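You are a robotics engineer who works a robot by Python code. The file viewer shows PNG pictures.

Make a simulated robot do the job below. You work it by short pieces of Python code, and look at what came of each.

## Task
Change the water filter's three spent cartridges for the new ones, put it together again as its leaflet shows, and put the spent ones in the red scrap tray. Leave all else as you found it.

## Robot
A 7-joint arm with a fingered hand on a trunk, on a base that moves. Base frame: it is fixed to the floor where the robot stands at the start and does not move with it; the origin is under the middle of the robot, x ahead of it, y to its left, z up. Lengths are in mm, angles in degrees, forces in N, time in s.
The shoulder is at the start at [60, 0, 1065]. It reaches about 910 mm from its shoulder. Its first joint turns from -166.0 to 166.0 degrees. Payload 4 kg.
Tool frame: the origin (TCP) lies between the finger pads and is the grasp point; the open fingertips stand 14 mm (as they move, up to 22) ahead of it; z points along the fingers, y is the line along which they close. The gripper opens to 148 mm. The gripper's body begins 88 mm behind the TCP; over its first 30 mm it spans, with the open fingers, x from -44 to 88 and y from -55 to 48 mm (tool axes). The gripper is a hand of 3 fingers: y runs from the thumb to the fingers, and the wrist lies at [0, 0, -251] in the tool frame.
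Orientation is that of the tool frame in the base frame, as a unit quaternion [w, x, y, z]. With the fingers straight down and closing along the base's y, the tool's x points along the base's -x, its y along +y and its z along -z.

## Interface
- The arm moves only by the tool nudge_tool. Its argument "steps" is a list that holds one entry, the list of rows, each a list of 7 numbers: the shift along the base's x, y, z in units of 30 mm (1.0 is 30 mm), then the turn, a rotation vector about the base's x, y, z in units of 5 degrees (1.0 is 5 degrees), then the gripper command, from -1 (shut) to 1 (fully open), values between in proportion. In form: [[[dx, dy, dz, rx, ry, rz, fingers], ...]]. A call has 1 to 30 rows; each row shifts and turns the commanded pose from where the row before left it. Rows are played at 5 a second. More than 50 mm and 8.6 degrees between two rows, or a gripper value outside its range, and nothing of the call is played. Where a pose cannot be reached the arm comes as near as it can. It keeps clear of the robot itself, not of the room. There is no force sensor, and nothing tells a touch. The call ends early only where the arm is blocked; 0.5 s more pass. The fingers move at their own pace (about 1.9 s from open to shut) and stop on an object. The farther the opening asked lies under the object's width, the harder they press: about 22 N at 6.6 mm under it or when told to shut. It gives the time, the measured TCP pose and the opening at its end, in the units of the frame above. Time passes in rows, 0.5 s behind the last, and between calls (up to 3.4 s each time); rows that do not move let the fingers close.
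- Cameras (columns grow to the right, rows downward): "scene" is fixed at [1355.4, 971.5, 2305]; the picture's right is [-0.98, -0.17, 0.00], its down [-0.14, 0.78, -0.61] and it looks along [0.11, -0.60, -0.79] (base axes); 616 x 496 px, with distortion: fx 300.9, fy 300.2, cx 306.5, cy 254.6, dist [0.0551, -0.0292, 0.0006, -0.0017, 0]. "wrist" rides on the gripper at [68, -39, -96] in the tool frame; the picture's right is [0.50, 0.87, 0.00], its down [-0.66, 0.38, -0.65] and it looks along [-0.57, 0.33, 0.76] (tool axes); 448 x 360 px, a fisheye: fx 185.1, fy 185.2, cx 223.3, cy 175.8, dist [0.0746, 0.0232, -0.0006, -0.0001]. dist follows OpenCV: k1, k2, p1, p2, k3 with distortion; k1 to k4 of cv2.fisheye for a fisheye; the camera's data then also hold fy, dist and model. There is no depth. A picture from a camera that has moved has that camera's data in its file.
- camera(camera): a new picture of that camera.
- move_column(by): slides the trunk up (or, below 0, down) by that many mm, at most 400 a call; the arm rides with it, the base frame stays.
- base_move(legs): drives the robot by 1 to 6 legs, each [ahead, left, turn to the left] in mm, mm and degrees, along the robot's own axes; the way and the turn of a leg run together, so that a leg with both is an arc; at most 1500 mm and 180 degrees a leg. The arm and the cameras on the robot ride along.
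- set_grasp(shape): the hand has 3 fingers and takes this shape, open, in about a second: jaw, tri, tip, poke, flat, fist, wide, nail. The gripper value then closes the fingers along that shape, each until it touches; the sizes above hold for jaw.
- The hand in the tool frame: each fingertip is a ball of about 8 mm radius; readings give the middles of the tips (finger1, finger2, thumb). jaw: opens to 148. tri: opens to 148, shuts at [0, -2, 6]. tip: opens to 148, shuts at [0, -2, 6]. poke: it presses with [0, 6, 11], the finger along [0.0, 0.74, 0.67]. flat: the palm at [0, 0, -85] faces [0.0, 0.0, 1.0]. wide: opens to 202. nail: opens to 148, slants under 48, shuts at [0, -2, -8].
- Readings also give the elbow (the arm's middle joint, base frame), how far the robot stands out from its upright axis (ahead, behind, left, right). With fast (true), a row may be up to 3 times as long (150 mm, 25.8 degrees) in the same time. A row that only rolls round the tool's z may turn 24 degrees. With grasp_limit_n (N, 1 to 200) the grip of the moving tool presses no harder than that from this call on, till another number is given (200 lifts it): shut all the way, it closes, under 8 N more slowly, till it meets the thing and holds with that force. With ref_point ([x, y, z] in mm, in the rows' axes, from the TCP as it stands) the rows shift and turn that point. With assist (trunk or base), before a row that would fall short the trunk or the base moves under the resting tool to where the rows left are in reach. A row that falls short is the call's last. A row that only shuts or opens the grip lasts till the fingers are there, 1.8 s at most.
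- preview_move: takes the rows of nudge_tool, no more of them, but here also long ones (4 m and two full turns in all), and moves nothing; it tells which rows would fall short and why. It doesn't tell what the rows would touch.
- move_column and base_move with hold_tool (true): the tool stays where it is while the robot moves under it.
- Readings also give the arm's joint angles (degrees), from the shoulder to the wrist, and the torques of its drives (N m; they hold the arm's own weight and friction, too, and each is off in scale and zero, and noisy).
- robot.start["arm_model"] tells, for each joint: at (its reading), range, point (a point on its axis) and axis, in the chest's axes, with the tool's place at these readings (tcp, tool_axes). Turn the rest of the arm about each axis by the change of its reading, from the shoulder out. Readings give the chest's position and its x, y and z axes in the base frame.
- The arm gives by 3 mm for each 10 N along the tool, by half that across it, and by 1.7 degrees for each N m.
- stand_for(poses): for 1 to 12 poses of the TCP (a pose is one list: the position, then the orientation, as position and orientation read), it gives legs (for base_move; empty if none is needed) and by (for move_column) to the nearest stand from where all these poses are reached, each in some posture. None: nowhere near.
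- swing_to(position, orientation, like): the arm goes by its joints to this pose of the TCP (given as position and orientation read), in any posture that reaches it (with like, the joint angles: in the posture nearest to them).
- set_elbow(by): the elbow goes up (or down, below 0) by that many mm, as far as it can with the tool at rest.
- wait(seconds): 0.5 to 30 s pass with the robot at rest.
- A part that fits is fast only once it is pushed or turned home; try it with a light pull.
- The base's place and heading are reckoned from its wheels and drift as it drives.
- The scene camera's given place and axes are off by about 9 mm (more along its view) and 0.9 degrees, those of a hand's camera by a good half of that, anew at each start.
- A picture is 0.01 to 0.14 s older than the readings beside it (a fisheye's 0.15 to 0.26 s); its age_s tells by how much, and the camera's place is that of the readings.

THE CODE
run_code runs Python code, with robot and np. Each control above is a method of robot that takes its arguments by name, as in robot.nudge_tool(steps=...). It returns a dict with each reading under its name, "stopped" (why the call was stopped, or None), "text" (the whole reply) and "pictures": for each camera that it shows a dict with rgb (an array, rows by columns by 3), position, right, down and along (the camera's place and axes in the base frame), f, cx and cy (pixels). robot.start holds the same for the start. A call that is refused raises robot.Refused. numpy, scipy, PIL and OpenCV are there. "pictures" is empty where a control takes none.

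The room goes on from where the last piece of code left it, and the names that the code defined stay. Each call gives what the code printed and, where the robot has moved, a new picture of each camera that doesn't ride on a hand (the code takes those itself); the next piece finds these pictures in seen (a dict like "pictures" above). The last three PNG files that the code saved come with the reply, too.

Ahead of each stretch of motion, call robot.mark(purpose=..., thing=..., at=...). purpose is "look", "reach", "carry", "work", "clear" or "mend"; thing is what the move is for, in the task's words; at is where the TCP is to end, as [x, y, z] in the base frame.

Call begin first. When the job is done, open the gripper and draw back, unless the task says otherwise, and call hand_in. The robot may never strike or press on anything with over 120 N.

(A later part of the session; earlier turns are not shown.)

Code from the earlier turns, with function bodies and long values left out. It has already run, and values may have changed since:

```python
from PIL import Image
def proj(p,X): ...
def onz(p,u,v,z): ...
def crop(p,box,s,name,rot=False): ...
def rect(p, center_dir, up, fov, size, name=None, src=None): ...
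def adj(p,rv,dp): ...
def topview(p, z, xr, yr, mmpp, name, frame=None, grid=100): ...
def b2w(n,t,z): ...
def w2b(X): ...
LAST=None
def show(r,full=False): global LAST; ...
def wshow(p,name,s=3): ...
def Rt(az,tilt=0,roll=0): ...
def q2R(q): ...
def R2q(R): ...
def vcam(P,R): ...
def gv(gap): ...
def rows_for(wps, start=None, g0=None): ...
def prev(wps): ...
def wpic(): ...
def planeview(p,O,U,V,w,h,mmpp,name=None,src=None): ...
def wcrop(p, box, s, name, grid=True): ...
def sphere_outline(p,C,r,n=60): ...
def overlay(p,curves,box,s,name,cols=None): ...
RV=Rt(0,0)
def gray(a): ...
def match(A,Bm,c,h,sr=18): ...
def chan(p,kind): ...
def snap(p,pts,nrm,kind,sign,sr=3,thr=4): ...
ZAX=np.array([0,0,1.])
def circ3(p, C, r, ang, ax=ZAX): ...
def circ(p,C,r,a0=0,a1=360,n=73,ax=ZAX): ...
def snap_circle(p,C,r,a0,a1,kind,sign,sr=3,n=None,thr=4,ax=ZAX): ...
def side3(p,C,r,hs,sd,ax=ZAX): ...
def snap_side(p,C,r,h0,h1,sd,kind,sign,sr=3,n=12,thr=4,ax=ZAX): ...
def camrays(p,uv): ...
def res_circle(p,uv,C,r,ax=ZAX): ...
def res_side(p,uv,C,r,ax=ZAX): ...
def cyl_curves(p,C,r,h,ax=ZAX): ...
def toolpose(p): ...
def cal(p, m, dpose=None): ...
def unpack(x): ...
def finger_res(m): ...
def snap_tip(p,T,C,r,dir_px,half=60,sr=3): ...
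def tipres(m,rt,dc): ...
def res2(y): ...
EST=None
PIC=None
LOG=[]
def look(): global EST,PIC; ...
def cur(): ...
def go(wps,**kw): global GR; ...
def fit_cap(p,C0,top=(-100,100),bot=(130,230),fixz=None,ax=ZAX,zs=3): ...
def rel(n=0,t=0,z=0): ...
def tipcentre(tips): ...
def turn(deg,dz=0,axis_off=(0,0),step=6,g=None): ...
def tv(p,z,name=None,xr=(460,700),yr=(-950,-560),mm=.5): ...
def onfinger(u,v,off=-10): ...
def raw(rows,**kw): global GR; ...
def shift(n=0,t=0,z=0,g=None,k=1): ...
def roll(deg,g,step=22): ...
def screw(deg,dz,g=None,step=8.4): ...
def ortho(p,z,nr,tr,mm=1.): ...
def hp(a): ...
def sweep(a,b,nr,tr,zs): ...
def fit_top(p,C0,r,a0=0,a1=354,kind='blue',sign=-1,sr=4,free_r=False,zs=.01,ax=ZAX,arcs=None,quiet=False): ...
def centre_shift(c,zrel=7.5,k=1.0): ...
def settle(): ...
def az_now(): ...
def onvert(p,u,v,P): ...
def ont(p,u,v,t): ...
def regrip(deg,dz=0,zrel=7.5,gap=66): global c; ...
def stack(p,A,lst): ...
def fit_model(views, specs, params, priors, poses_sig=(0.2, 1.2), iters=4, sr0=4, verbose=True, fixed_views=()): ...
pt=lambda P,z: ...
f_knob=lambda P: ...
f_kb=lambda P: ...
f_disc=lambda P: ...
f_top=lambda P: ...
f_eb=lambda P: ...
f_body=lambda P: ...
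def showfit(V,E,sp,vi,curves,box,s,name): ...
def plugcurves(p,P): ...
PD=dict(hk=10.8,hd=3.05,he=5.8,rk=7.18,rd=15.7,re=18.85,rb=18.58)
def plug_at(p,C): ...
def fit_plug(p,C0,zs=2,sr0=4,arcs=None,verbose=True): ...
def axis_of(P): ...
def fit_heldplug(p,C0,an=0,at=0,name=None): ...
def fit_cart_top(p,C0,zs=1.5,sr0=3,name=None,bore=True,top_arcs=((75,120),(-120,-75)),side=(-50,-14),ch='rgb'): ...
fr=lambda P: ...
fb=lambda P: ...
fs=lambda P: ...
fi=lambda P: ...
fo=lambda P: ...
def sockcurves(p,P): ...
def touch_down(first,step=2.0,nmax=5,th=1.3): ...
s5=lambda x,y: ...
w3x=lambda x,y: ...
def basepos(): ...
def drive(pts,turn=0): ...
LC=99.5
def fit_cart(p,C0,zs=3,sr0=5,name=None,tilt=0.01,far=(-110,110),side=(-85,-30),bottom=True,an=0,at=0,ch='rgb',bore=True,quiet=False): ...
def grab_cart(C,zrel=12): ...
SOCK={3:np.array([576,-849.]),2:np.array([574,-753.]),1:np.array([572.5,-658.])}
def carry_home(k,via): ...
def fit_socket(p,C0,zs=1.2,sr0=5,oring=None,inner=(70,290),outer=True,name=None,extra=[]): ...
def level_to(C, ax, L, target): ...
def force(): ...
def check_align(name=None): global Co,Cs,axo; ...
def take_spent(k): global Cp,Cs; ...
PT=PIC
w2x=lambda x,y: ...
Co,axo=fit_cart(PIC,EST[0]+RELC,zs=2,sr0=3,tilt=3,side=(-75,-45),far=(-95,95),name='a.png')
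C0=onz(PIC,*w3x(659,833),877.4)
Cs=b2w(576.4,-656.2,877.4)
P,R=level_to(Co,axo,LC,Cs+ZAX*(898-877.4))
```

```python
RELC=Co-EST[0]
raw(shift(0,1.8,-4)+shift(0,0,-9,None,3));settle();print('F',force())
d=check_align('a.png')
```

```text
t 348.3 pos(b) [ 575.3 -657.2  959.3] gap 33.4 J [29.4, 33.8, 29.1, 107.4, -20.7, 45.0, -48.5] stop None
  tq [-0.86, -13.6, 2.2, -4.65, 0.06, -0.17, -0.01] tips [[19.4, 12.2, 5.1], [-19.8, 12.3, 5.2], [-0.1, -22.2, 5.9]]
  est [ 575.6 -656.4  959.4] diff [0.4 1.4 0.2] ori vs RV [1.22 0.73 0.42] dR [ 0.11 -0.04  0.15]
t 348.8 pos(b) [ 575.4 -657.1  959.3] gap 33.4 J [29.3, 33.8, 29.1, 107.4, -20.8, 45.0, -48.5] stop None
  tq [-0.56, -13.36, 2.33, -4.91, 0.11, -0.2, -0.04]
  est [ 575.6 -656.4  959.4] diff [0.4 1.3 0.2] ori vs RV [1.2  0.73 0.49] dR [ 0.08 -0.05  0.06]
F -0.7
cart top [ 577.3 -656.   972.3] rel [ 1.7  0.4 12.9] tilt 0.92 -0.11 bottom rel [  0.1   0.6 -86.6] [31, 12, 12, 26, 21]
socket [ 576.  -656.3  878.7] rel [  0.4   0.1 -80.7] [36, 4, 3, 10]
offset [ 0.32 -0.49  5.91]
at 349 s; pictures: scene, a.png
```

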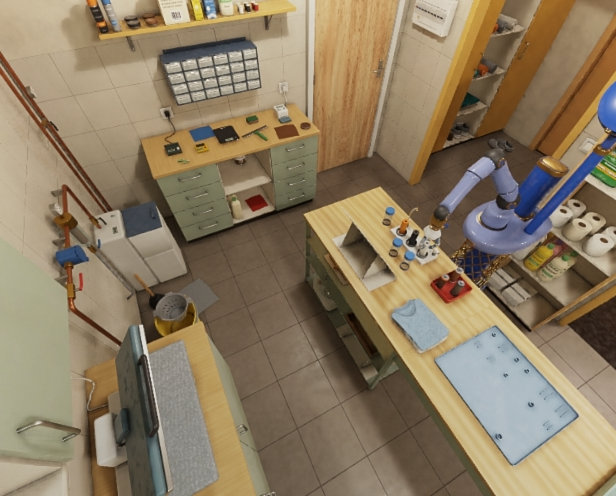

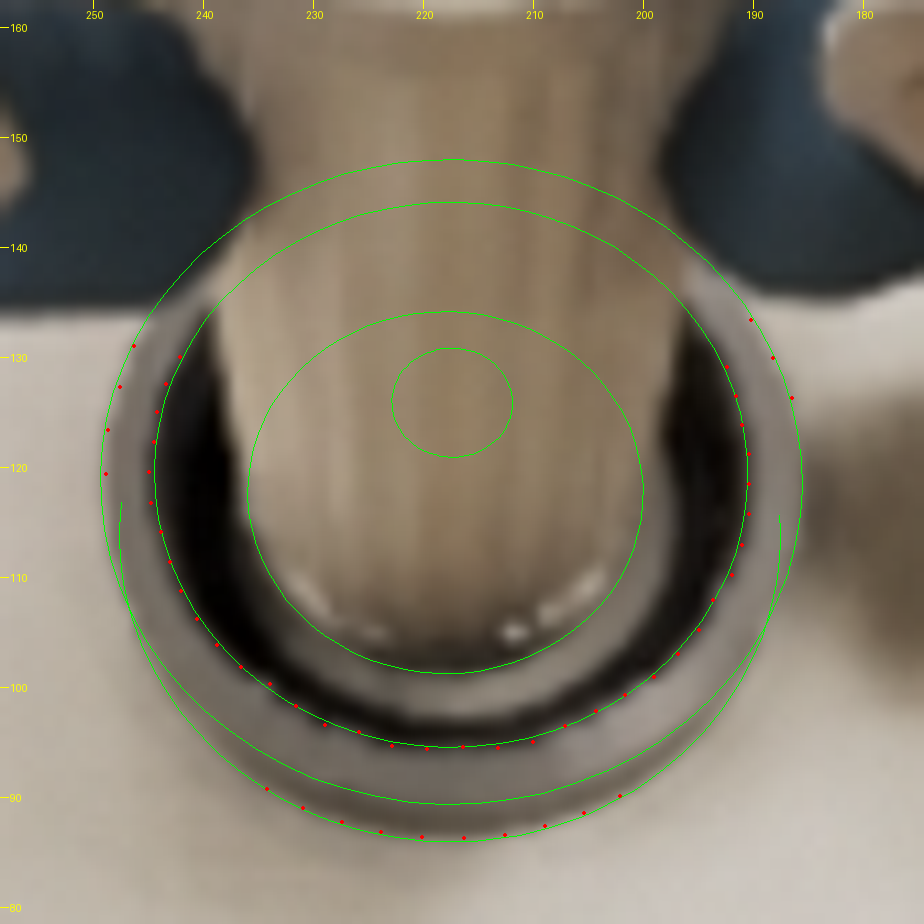

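```python
raw(shift(0,0,-5.5,None,2)+shift());print('F',force())
for k in range(3):
    if force()>5: break
    raw(shift(0,0,-1.3)+shift());print('F',force())
settle();print('F',force());d=check_align('a.png');print('top above ring',w2b(Co-Cs))
```

```text
t 349.9 pos(b) [ 573.3 -655.3  954.8] gap 33.2 J [29.1, 34.1, 28.8, 107.8, -21.1, 44.2, -48.2] stop None
  tq [-0.4, -11.68, 1.78, -3.73, 0.07, -0.14, -0.03] tips [[19.4, 12.2, 5.1], [-19.0, 13.2, 4.7], [-0.1, -22.2, 5.9]]
  est [ 574.  -655.3  954.7] diff [ 1.4  0.1 -0.1] ori vs RV [1.22 0.58 0.47] dR [-0.14  0.11  0.02]
F 3.1
t 350.8 pos(b) [ 574.1 -656.1  954.6] gap 33.2 J [29.1, 34.2, 28.8, 107.6, -21.1, 44.3, -48.2] stop None
  tq [-0.23, -11.07, 1.58, -3.78, -0.05, -0.39, -0.04] tips [[19.4, 12.2, 5.1], [-19.0, 13.2, 4.7], [-0.1, -22.2, 5.9]]
  est [ 575.1 -656.4  955. ] diff [ 1.8 -0.7  0.9] ori vs RV [1.24 0.58 0.44] dR [-0.1   0.1  -0.03]
F 3.5
t 351.7 pos(b) [ 573.8 -656.   954.3] gap 33.6 J [29.1, 34.2, 28.8, 107.7, -21.1, 44.2, -48.2] stop None
  tq [-0.32, -10.39, 1.26, -3.22, -0.07, -0.37, -0.04] tips [[19.8, 13.0, 4.4], [-19.0, 13.2, 4.7], [-0.1, -22.2, 5.9]]
  est [ 574.8 -656.3  954.8] diff [ 1.9 -0.7  0.9] ori vs RV [1.24 0.56 0.45] dR [-0.12  0.06 -0.03]
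F 5.1
t 352.2 pos(b) [ 573.8 -656.   954.3] gap 33.6 J [29.1, 34.2, 28.8, 107.7, -21.1, 44.1, -48.2] stop None
  tq [-0.3, -10.4, 1.36, -3.24, -0.01, -0.36, -0.04]
  est [ 574.8 -656.3  954.8] diff [ 1.9 -0.7  0.9] ori vs RV [1.24 0.56 0.45] dR [-0.12  0.05 -0.02]
F 5.1
cart top [ 575.5 -655.4  969.2] rel [ 0.7  0.9 14.4] tilt 1.9 0.4 bottom rel [ -2.6   0.2 -85.1] [31, 12, 12, 26, 21]
socket [ 576.  -656.2  879. ] rel [  1.2   0.1 -75.8] [36, 4, 2, 10]
offset [ 3.77 -0.09  9.24]
top above ring [-0.47266067  0.78876677 90.19844069]
at 352 s; pictures: scene, a.png
```

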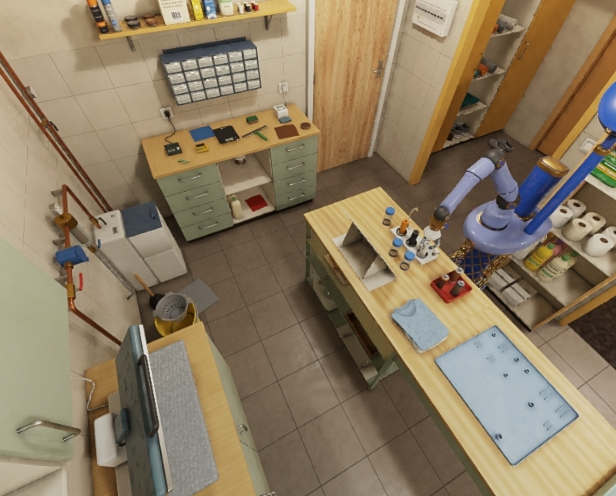

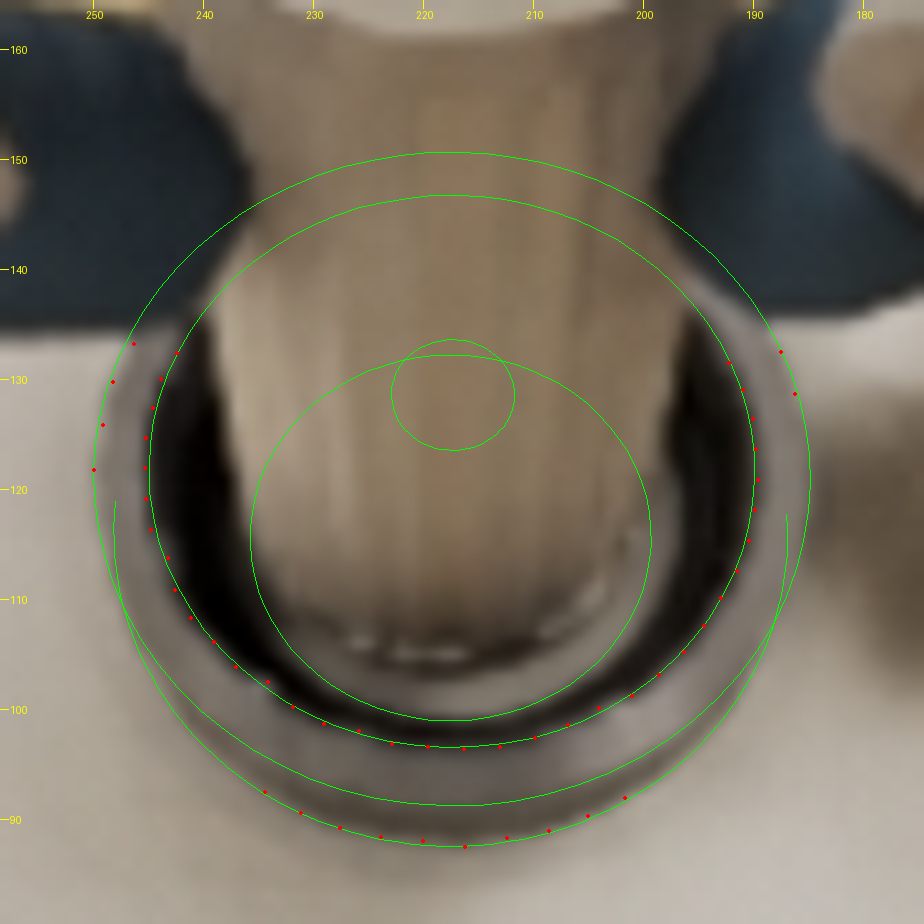

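```python
robot.mark(purpose="clear",thing="new white cartridge",at=list(map(float,rel(0,0,55))))
SOCK[1]=np.array([576.4,-656.2])
raw(shift(0,0,1.5,gv(56))+shift(0,0,0,gv(56),1))
go([(rel(0,0,26),None,None,13),(b2w(576,-656,1008),RV,gv(56),15)]);settle()
C1=fit_cart_top(PIC,b2w(*SOCK[1],968),name='a.png')
Cs=fit_socket(PIC,b2w(*SOCK[1],877.4),sr0=3)
print(w2b(C1-Cs))
wshow(PIC,'b.png',3)
```

```text
t 353.1 pos(b) [ 575.1 -655.3  951.8] gap 43.1 J [29.1, 34.4, 28.7, 107.8, -21.2, 43.9, -48.2] stop None
  tq [-0.15, -12.64, 1.82, -4.29, 0.0, -0.02, -0.03] tips [[23.7, 15.0, 5.2], [-23.8, 15.9, 4.4], [0.1, -28.1, 5.2]]
  est [ 575.1 -656.2  952.2] diff [-0.  -1.8  0.8] ori vs RV [1.29 0.6  0.44] dR [-0.13 -0.05 -0.04]
t 354.5 pos(b) [ 575.1 -652.3 1008. ] gap 57.3 J [29.9, 28.2, 30.7, 106.1, -18.2, 50.7, -49.2] stop None
  tq [-0.12, -11.67, 1.73, -5.2, 0.01, 0.14, -0.07] tips [[30.7, 18.4, 6.1], [-31.7, 17.9, 5.1], [0.1, -36.3, 6.6]]
  est [ 576.3 -652.4 1007.5] diff [ 2.4 -0.1 -1. ] ori vs RV [-0.07  0.08 -0.06] dR [0.05 0.03 0.1 ]
t 355.0 pos(b) [ 575.1 -652.5 1007.6] gap 57.3 J [29.9, 28.3, 30.7, 106.0, -18.2, 50.7, -49.2] stop None
  tq [-0.13, -11.84, 1.76, -5.0, -0.01, 0.02, -0.05]
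  est [ 576.3 -652.5 1007.1] diff [ 2.3 -0.1 -1. ] ori vs RV [-0.02  0.15 -0.06] dR [ 0.03 -0.01  0.1 ]
cart top [ 579.4 -654.3  966.5] rel [  3.1  -1.8 -40.6] bore r 7.58 [15, 7, 7, 21]
socket [ 576.2 -655.1  878.6] rel [  -0.    -2.6 -128.5] [36, 6, 3, 10]
[ 3.13298469  0.7419656  87.85360363]
at 355 s; pictures: scene, a.png, b.png
```

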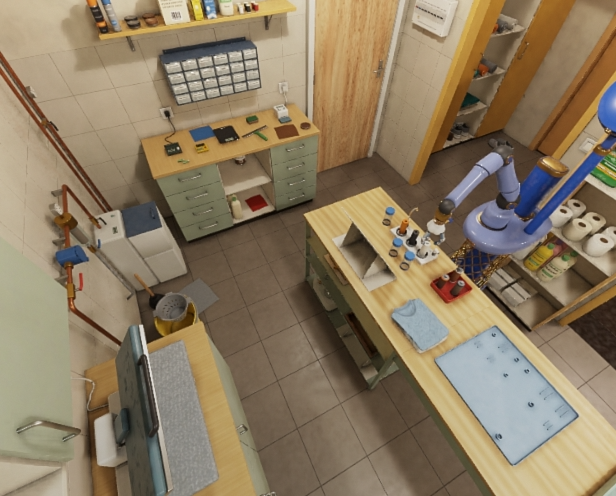

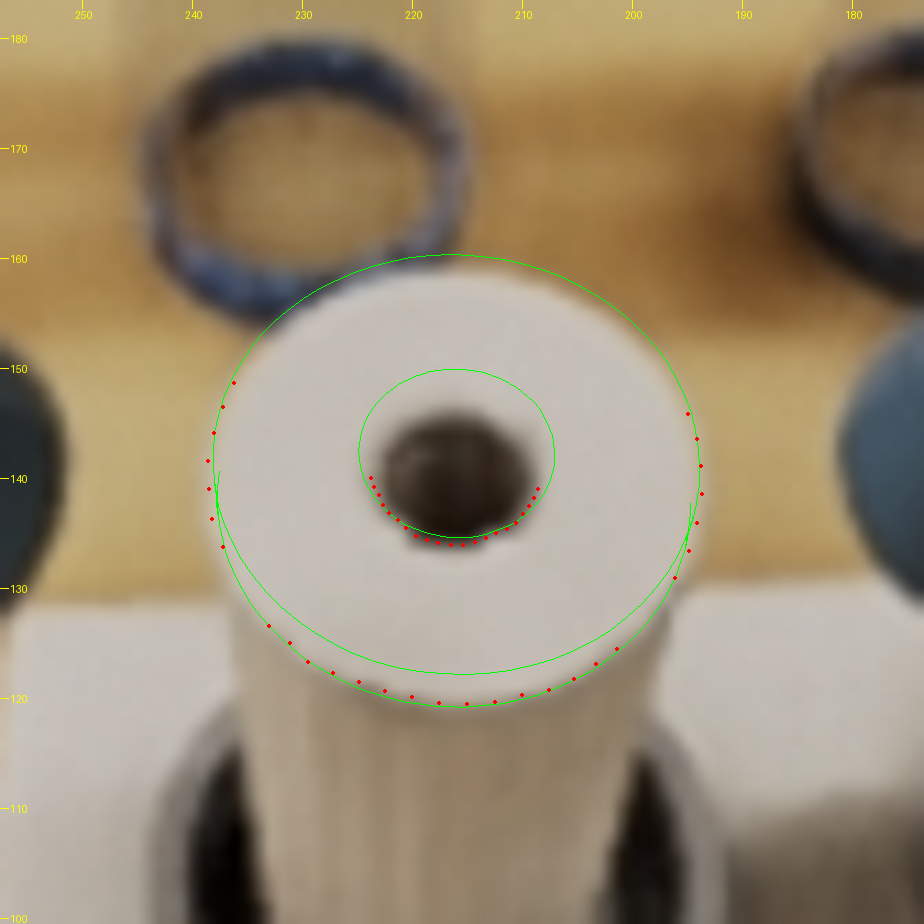

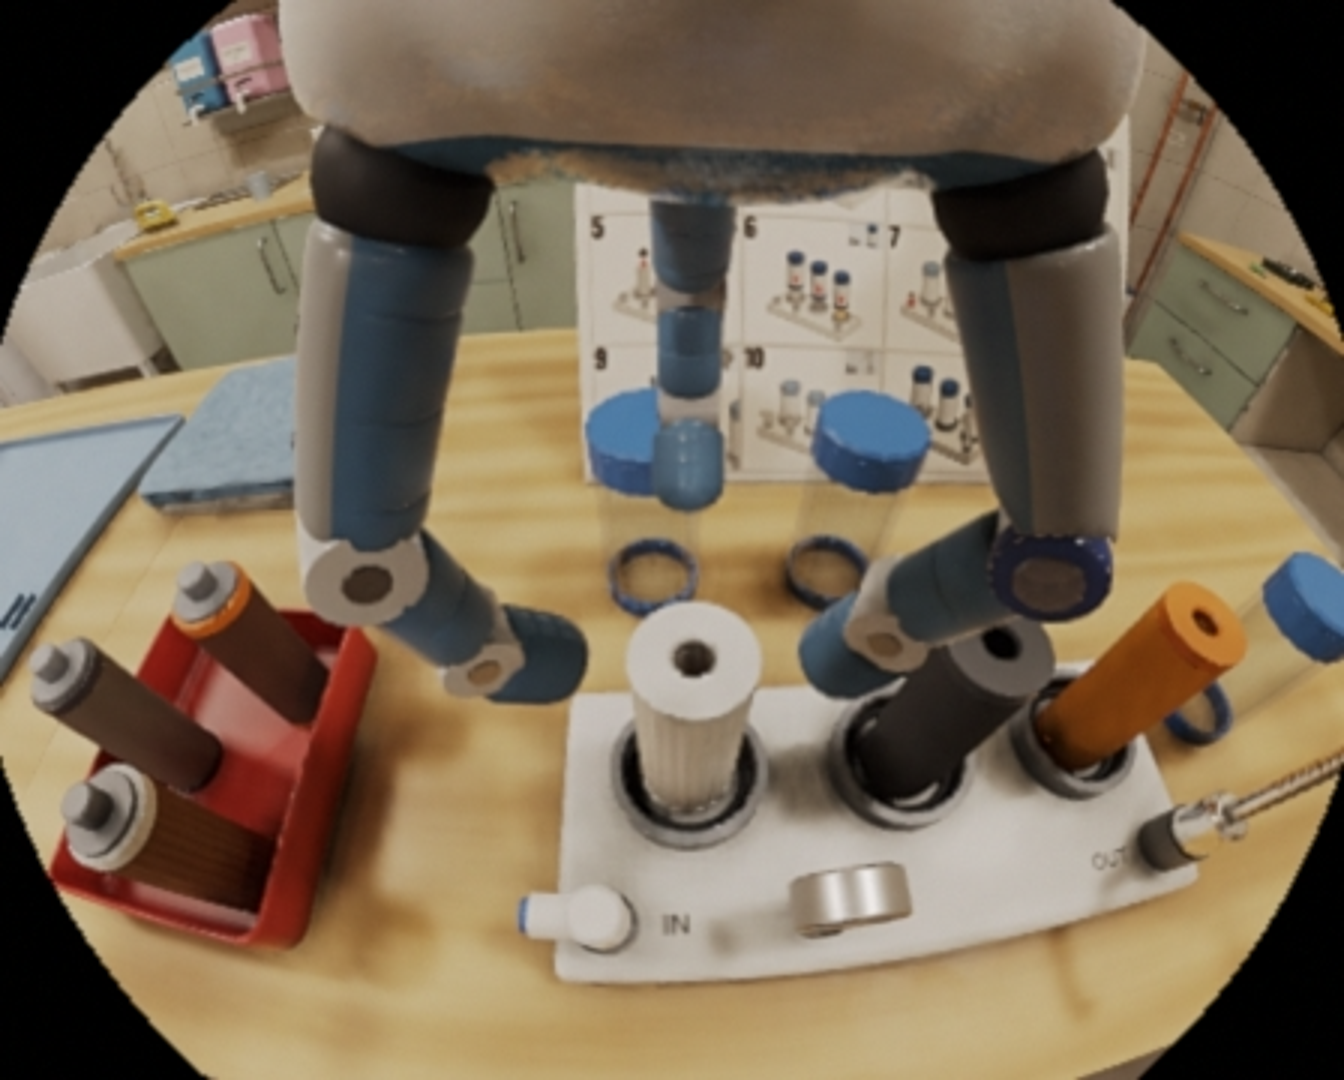

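```python
def fit_newtop(p,C0,zs=1.0,sr0=3,arcs=((0,354),),bore=(0,354),name=None,sock=None):
    b=w2b(C0);g=lambda dz,r_:(lambda P:(b2w(P['n'],P['t'],P['z']+dz),r_ if r_ else P['rbore']))
    sp=[(0,'c',g(0,PD['re']),a,'rgb',0) for a in arcs]
    if bore: sp+=[(0,'c',g(0,None),bore,'gray',1)]
    P,V,E=fit_model([p],sp,dict(n=b[0],t=b[1],z=b[2],rbore=6.0),{'z':(b[2],zs),'rbore':(6.0,.5)},fixed_views=(0,),sr0=sr0,verbose=False)
    C=b2w(P['n'],P['t'],P['z']);print('new top',w2b(C).round(1),'rel',w2b(C-p['tcp']).round(1),'bore r',round(P['rbore'],2),[len(e) for e in E])
    if name:
        u,v=proj(p,C)[0].round().astype(int);showfit(V,E,sp,0,[circ(p,C,PD['re']),circ(p,C,P['rbore'])],(u-42,v-42,u+42,v+42),11,name)
    return C
C1=fit_newtop(PIC,b2w(576.5,-655,968),zs=2,name='a.png');print(w2b(C1-Cs))
for nm,xy in (('orange',(195,574)),('black',(43,656)),('white',(79,799))):
    print(nm,w2b(onz(PIC,*w3x(*xy),953.5)).round(1))
for nm,xy in (('2',(1001,642)),('3',(1205,621))):
    print(nm,w2b(onz(PIC,*w3x(*xy),967.5)).round(1))
PS1=PIC
```

```text
new top [ 576.2 -654.1  968.2] rel [ -0.1  -1.5 -38.9] bore r 5.76 [59, 59]
[-6.31504543e-02  1.02315595e+00  8.96122054e+01]
orange [ 615.1 -449.5  953.5]
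black [ 569.1 -383.6  953.5]
white [ 517.9 -449.9  953.5]
2 [ 578.7 -749.6  967.5]
3 [ 581.8 -844.8  967.5]
at 355 s; pictures: a.png
```

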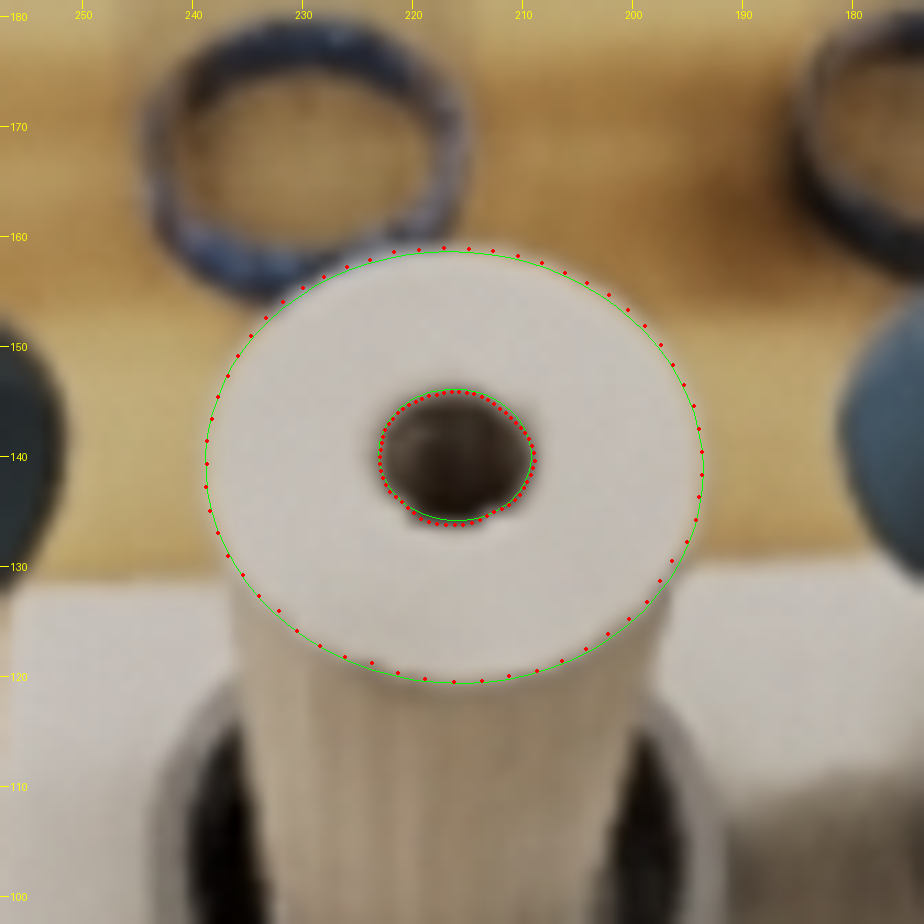

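```python
Cp=b2w(517.5,-450.5,942.5)
robot.mark(purpose="reach",thing="top plug on the spent white cartridge",at=list(map(float,Cp+ZAX*16.4)))
go([(b2w(530,-490,1002),RV,gv(29),30),(b2w(517.5,-450.5,984),RV,gv(29),15)]);settle()
Cq=fit_plug(PIC,Cp,zs=1)
u,v=proj(PIC,Cq)[0].round().astype(int)
overlay(PIC,plug_at(PIC,Cq),(u-42,v-42,u+42,v+42),11,'a.png');wshow(PIC,'b.png',2)
```

```text
t 357.5 pos(b) [ 517.5 -455.8  987. ] gap 28.1 J [5.6, 27.5, 33.7, 112.9, -21.0, 45.7, -18.7] stop None
  tq [0.13, -11.53, 2.1, -4.46, 0.06, -0.02, -0.07] tips [[19.1, 11.5, 5.9], [-18.8, 10.2, 5.5], [-0.5, -21.4, 6.4]]
  est [ 517.3 -456.2  987.2] diff [-0.5 -0.9  0.4] ori vs RV [ 0.01  0.18 -0.03] dR [0.08 0.03 0.16]
t 358.0 pos(b) [ 517.5 -455.5  986.8] gap 28.1 J [5.7, 27.6, 33.7, 112.9, -21.0, 45.6, -18.8] stop None
  tq [-0.09, -11.53, 1.84, -4.55, 0.01, 0.04, -0.05]
  est [ 517.2 -455.9  987. ] diff [-0.5 -0.9  0.3] ori vs RV [ 0.04  0.18 -0.03] dR [0.15 0.04 0.16]
plug [ 517.1 -448.5  944.5] rel [ -0.1   7.4 -42.5] [15, 12, 12, 10]
at 358 s; pictures: scene, a.png, b.png
```

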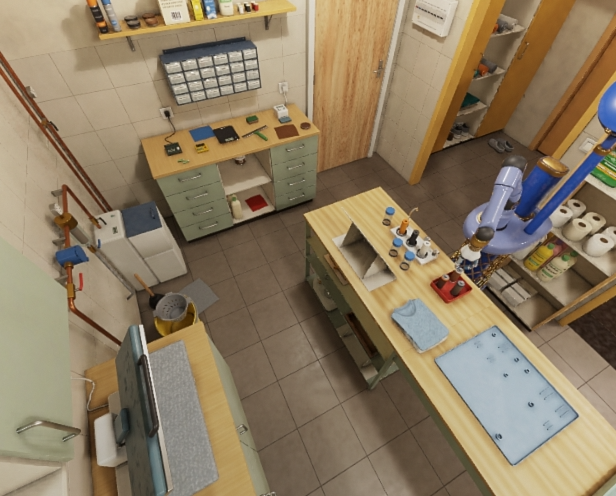

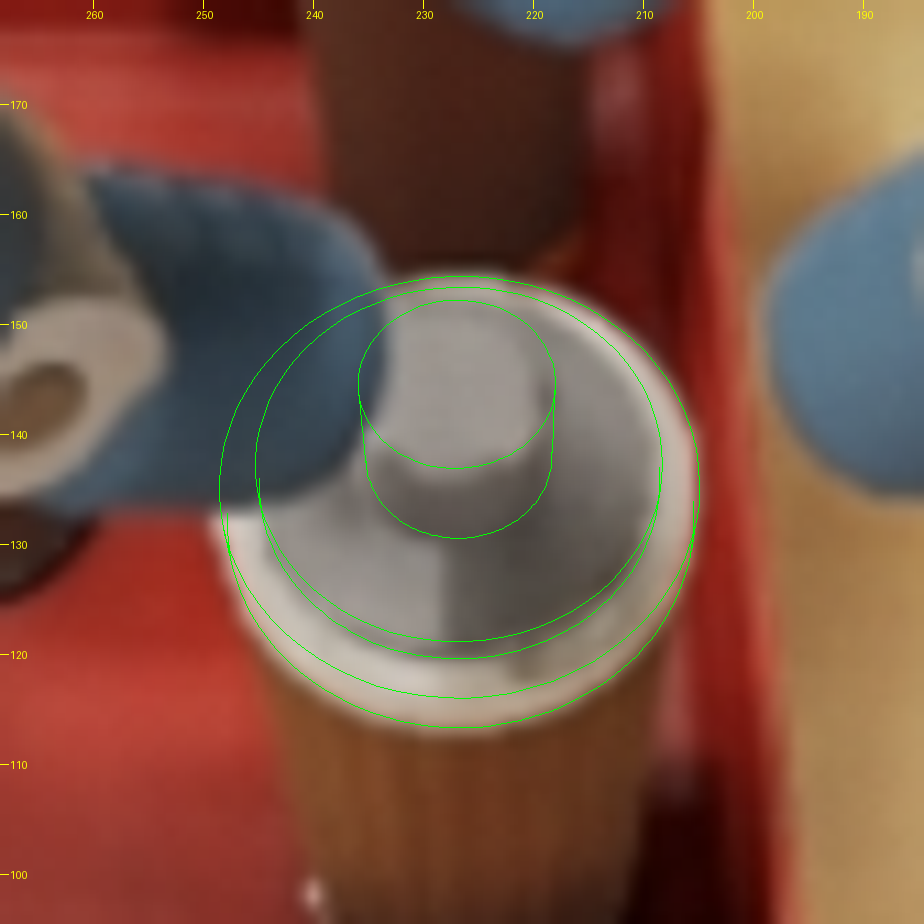

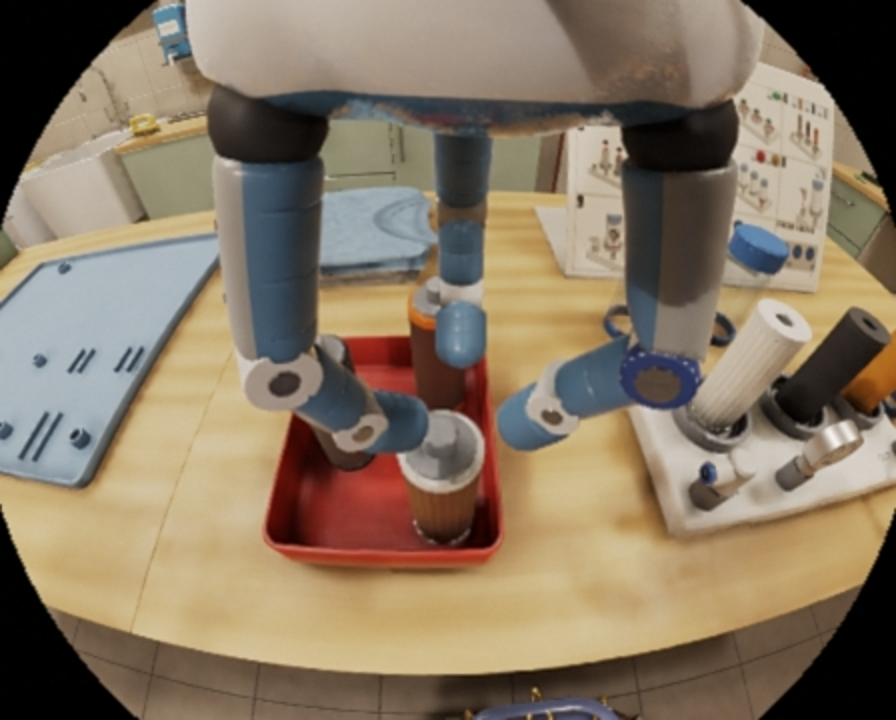

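```python
def fit_plug2(p,C0,zs=2,sr0=3,name=None,ring=((130,230),),discarcs=(),knob=((120,240),),knobbase=None,far=(),sides=False,chr='rgb',quiet=False):
    b=w2b(C0);g=lambda dz,r_:(lambda P:(b2w(P['n'],P['t'],P['z']+dz),r_))
    sp=[(0,'c',g(-PD['hd']-PD['he'],PD['re']),a,chr,0) for a in ring]
    sp+=[(0,'c',g(-PD['hd'],PD['re']),a,'rgb',0) for a in far]
    sp+=[(0,'c',g(PD['hk'],PD['rk']),a,'gray',-1) for a in knob]
    sp+=[(0,'c',g(-PD['hd'],PD['rd']),a,'rgb',0) for a in discarcs]
    if sides: sp+=[(0,'s',g(-PD['hd'],PD['rb']),(-70,-18,1),'rgb',0),(0,'s',g(-PD['hd'],PD['rb']),(-70,-18,-1),'rgb',0)]
    P,V,E=fit_model([p],sp,dict(n=b[0],t=b[1],z=b[2]),{'z':(b[2],zs)},fixed_views=(0,),sr0=sr0,verbose=False)
    C=b2w(P['n'],P['t'],P['z'])
    if not quiet: print('plug',w2b(C).round(1),'rel',w2b(C-p['tcp']).round(1),[len(e) for e in E])
    if name:
        u,v=proj(p,C)[0].round().astype(int);showfit(V,E,sp,0,plug_at(p,C),(u-42,v-42,u+42,v+42),11,name)
    return C
for i in range(len(LOG)-1,190,-1):
    b=w2b(LOG[i]['tcp'])
    if abs(b[1]+451)<8: print(i,b.round(1))
Ca=fit_plug2(LOG[194],LOG[194]['tcp']+b2w(1,0,17),zs=3,name='a.png',far=((-100,-30),(30,100)),discarcs=((130,230),))
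Cb=fit_plug2(PT,b2w(518,-450,943),zs=3,name='b.png',far=((-100,100),),discarcs=((130,230),))
Cc=fit_plug2(PIC,Cq,zs=3,name='c.png',far=((-100,10),),discarcs=((130,230),))
```

```text
221 [ 517.2 -455.9  987. ]
220 [ 517.3 -456.2  987.2]
196 [ 517.9 -452.  1006.1]
195 [ 517.8 -452.  1006.4]
194 [ 519.5 -451.9  925.2]
193 [ 519.4 -451.4  925.5]
192 [ 519.4 -451.1  926.2]
191 [ 518.  -451.4  928.6]
plug [ 517.  -449.6  943.7] rel [-2.4  2.3 18.6] [16, 11, 11, 18, 16]
plug [ 516.8 -451.7  945.9] rel [ -1.1   0.3 -60.2] [16, 33, 20, 16]
plug [ 516.2 -448.2  945.8] rel [ -1.    7.8 -41.2] [16, 18, 20, 16]
at 358 s; pictures: a.png, b.png, c.png
```

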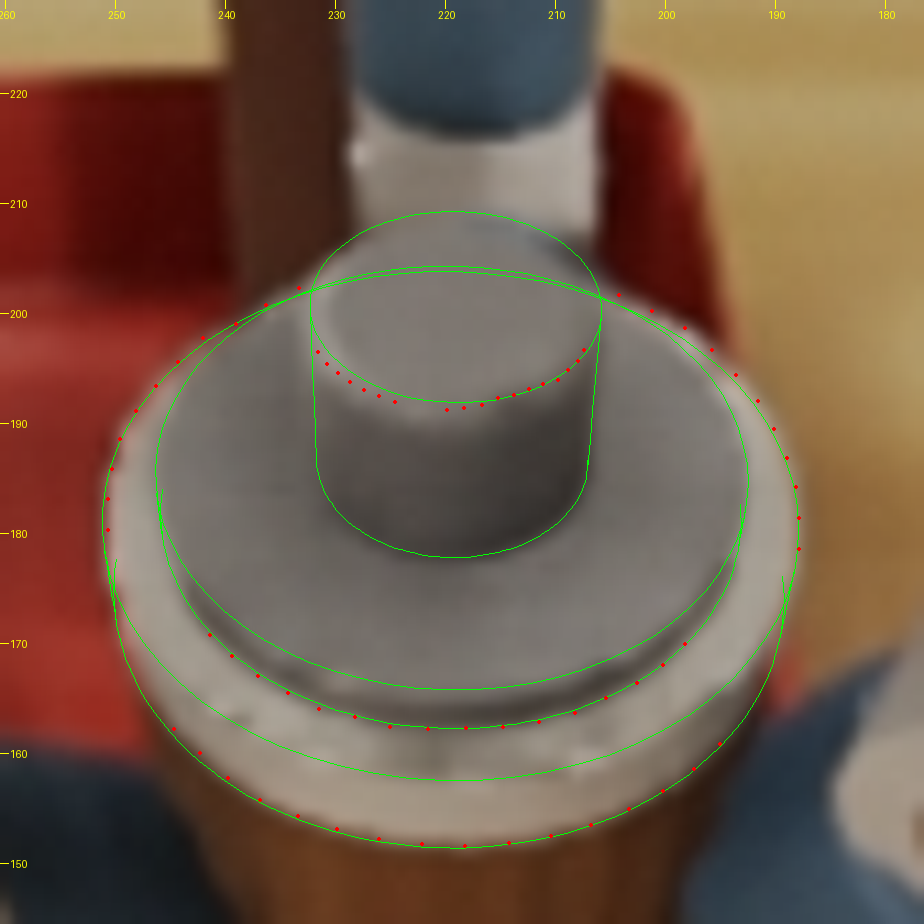

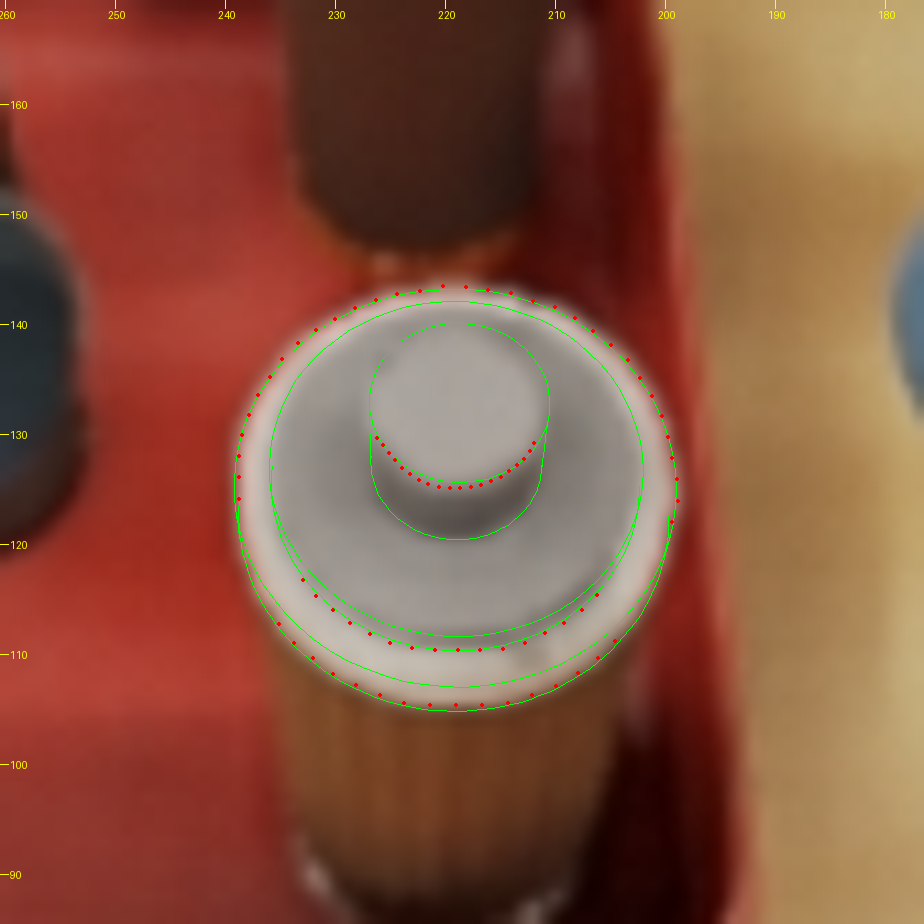

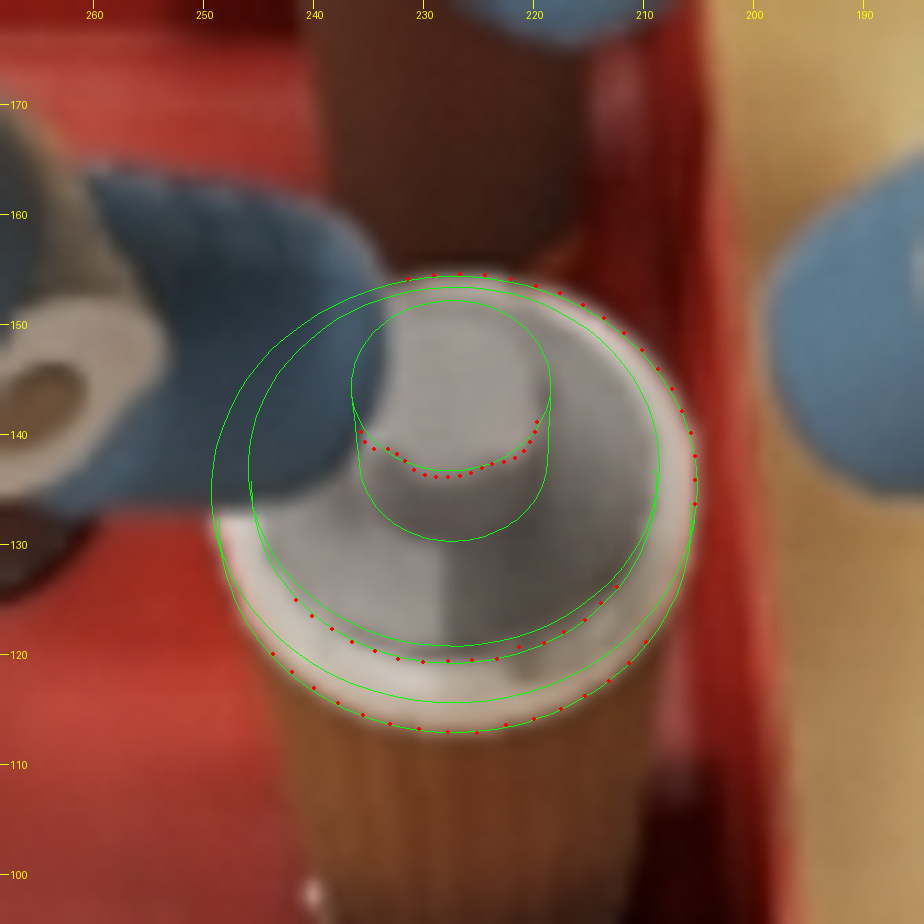

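```python
Cp=b2w(517.7,-448.3,943.2)
d=w2b(Cp+ZAX*17-EST[0])
raw(shift(d[0],d[1],-10,None,1)+shift(0,0,d[2]+10,None,3));settle()
Cq=fit_plug2(PIC,Cp,zs=.7,name='a.png',ring=((145,215),),far=(),discarcs=((145,215),))
```

```text
t 359.0 pos(b) [ 517.7 -445.8  959.6] gap 28.1 J [2.6, 31.3, 31.5, 112.8, -23.7, 42.4, -15.7] stop None
  tq [-0.23, -12.76, 1.94, -4.08, 0.02, -0.03, -0.02] tips [[19.1, 11.5, 5.9], [-18.8, 10.2, 5.5], [-0.5, -21.4, 6.4]]
  est [ 518.4 -446.2  959.5] diff [ 1.3 -0.7 -0.3] ori vs RV [-0.04  0.15 -0.11] dR [-0.02 -0.03  0.01]
t 359.5 pos(b) [ 517.6 -445.7  959.9] gap 28.1 J [2.6, 31.2, 31.5, 112.8, -23.6, 42.4, -15.7] stop None
  tq [-0.22, -12.34, 1.98, -4.37, 0.0, 0.03, -0.04]
  est [ 518.3 -446.1  959.7] diff [ 1.4 -0.7 -0.3] ori vs RV [-0.03  0.12 -0.1 ] dR [ 0.01 -0.07  0.03]
plug [ 517.7 -446.8  942.3] rel [ -0.6  -0.7 -17.5] [11, 20, 11]
at 360 s; pictures: scene, a.png
```

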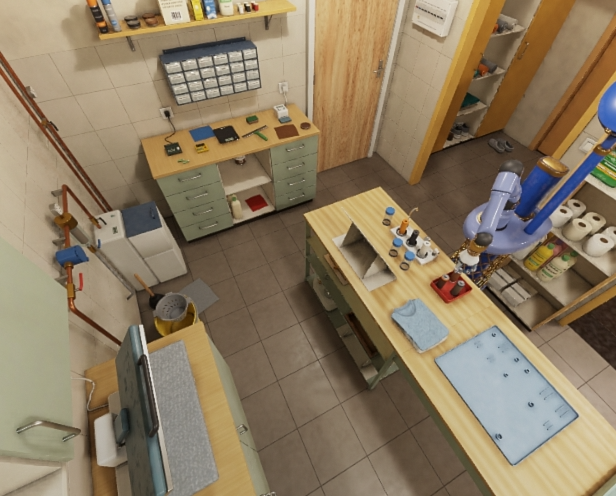

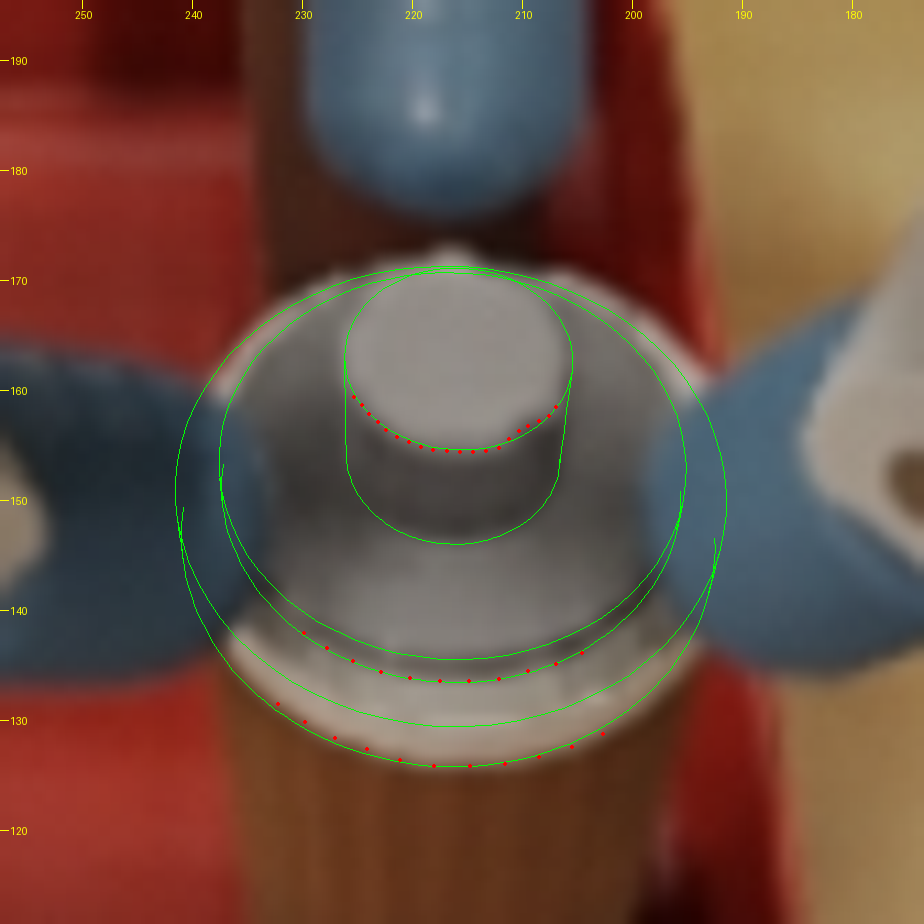

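```python
for i,p in enumerate(LOG[:190]):
    t=p['tips']
    if abs(t[2][1])<25 and abs(w2b(p['tcp'])[2]-990)<20: print(i,w2b(p['tcp']).round(1),t.round(1).tolist())
```

```text
90 [ 577.1 -847.6 1007.1] [[21.4, 11.3, 5.7], [-20.6, 12.0, 6.3], [-0.1, -24.2, 6.1]]
91 [ 577.1 -847.8 1007.3] [[21.4, 11.3, 5.7], [-20.6, 12.0, 6.3], [-0.1, -24.2, 6.1]]
92 [ 576.  -849.3  987.5] [[15.1, 8.5, 4.7], [-17.6, 11.4, 6.1], [0.2, -21.4, 6.4]]
93 [ 575.5 -849.3  988.9] [[16.8, 10.1, 5.0], [-17.6, 11.4, 6.1], [0.2, -21.4, 6.4]]
94 [ 575.  -847.6  994.1] [[19.6, 12.2, 6.0], [-19.1, 11.0, 5.8], [-0.7, -23.0, 6.2]]
95 [ 575.  -847.6  994.1] [[20.1, 11.3, 6.9], [-19.1, 11.0, 5.8], [-0.7, -23.0, 6.2]]
96 [ 575.7 -848.1  985.1] [[20.1, 11.3, 6.9], [-19.1, 11.0, 5.8], [-0.7, -23.0, 6.2]]
97 [ 575.7 -848.2  985.2] [[20.1, 11.3, 6.9], [-19.1, 11.0, 5.8], [-0.7, -23.0, 6.2]]
98 [ 575.6 -848.6  985.7] [[17.6, 9.5, 6.0], [-16.1, 8.9, 6.2], [0.2, -18.8, 4.9]]
99 [ 575.6 -848.6  985.7] [[17.6, 9.5, 6.0], [-16.1, 8.9, 6.2], [0.2, -18.8, 4.9]]
100 [ 575.7 -848.6  986.1] [[17.6, 9.5, 6.0], [-16.1, 8.9, 6.2], [0.2, -18.8, 4.9]]
101 [ 575.7 -848.6  986.1] [[17.6, 9.5, 6.0], [-15.0, 9.7, 6.2], [0.2, -18.8, 4.9]]
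102 [ 575.1 -848.3  992.4] [[14.1, 7.7, 5.4], [-12.3, 8.3, 4.9], [0.2, -17.0, 4.1]]
103 [ 575.3 -848.3  992. ] [[14.1, 7.7, 5.4], [-12.3, 8.3, 4.9], [0.2, -17.0, 4.1]]
106 [ 577.2 -845.7 1003.2] [[14.1, 7.7, 5.4], [-12.3, 8.3, 4.9], [0.2, -17.0, 4.1]]
107 [ 577.2 -845.7 1002.8] [[14.1, 7.7, 5.4], [-12.3, 8.3, 4.9], [0.2, -17.0, 4.1]]
108 [ 575.7 -846.3  992.4] [[14.1, 7.7, 5.4], [-12.3, 8.3, 4.9], [0.2, -17.0, 4.1]]
109 [ 575.6 -846.3  992.5] [[14.1, 7.7, 5.4], [-12.3, 8.3, 4.9], [0.2, -17.0, 4.1]]
110 [ 576.5 -846.3  985.8] [[14.1, 7.7, 5.4], [-12.3, 8.3, 4.9], [0.2, -17.0, 4.1]]
111 [ 576.4 -846.3  986. ] [[14.1, 7.7, 5.4], [-12.3, 8.3, 4.9], [0.2, -17.0, 4.1]]
136 [ 587.  -851.7  986.8] [[22.1, 13.8, 5.5], [-17.0, 10.4, 5.2], [0.1, -24.4, 5.2]]
137 [ 586.9 -851.5  987. ] [[22.1, 13.8, 5.5], [-17.0, 10.4, 5.2], [0.1, -24.4, 5.2]]
138 [ 587.2 -849.9  980.2] [[22.1, 13.8, 5.5], [-17.0, 10.4, 5.2], [0.1, -24.4, 5.2]]
139 [ 587.  -849.9  980.2] [[22.1, 13.8, 5.5], [-17.0, 10.4, 5.2], [0.1, -24.4, 5.2]]
at 360 s; pictures: none, as the robot has not moved
```

```python
ims=[wcrop(p,(180,115,255,190),6,None) for p in (LOG[97],LOG[101],LOG[103],LOG[111],PIC)]
W=Image.new('RGB',(450*3,900))
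for i,im in enumerate(ims): W.paste(im,((i%3)*450,(i//3)*450))
W.save('a.png')
for i in (97,101,111):
    fit_plug2(LOG[i],LOG[i]['tcp']-ZAX*15.5,zs=2,ring=((145,215),),discarcs=((145,215),))
fit_plug2(PIC,Cp,zs=2,ring=((145,215),),discarcs=((145,215),))
```

```text
plug [ 578.1 -848.2  967.6] rel [  2.4   0.  -17.6] [11, 20, 11]
plug [ 576.  -848.5  971.6] rel [  0.3   0.1 -14.5] [11, 20, 11]
plug [ 576.2 -847.9  970.6] rel [ -0.2  -1.6 -15.5] [11, 20, 11]
plug [ 518.1 -446.8  941.5] rel [ -0.1  -0.7 -18.3] [11, 20, 11]
at 360 s; pictures: a.png
```

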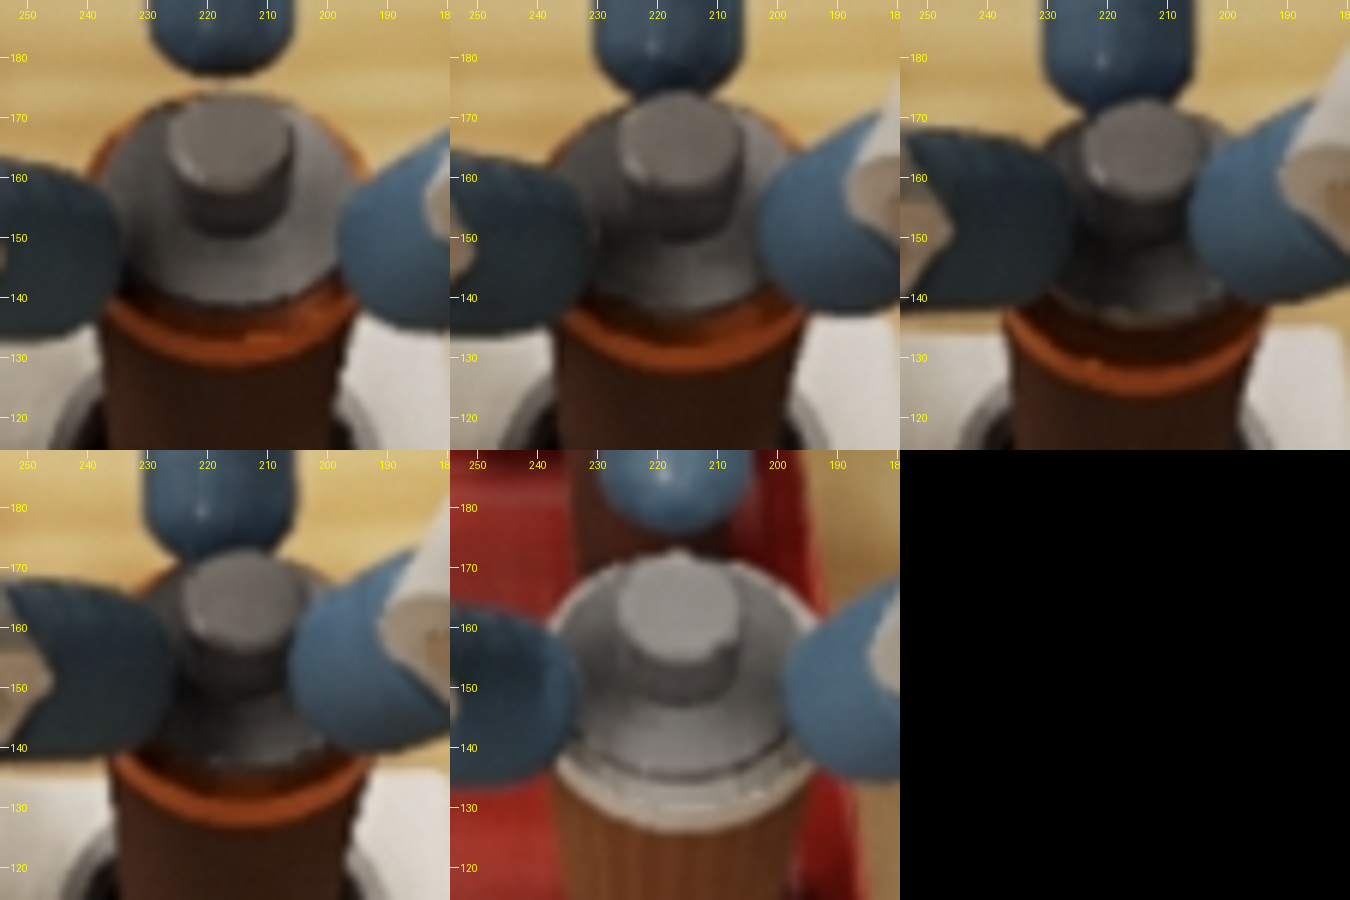

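```python
raw(shift(-.6,-.4,-.9,gv(29))+shift(0,0,0,-1)+shift(0,0,0,-1,3));settle()
print(LAST['fingertips'])
wcrop(PIC,(170,105,265,200),9,'a.png')
```

```text
t 361.2 pos(b) [ 518.  -446.8  959.4] gap 19.2 J [2.7, 31.2, 31.6, 112.9, -23.5, 42.4, -15.8] stop None
  tq [-0.13, -10.67, 1.39, -3.56, -0.08, -0.13, -0.02] tips [[16.0, 10.2, 5.7], [-13.0, 7.2, 4.8], [-0.3, -16.0, 5.4]]
  est [ 518.5 -446.6  959.5] diff [1.  0.4 0.3] ori vs RV [0.08 0.18 0.12] dR [-0.09 -0.03  0.  ]
t 361.7 pos(b) [ 518.  -446.8  959.4] gap 19.1 J [2.7, 31.2, 31.6, 112.9, -23.6, 42.4, -15.8] stop None
  tq [-0.2, -10.98, 1.43, -3.5, -0.08, -0.12, -0.01]
  est [ 518.6 -446.6  959.5] diff [1.1 0.4 0.3] ori vs RV [0.05 0.12 0.12] dR [-0.03  0.06 -0.  ]
[[16.0, 10.2, 5.7], [-13.0, 7.2, 4.8], [-0.3, -16.0, 5.4]]
at 362 s; pictures: scene, a.png
```

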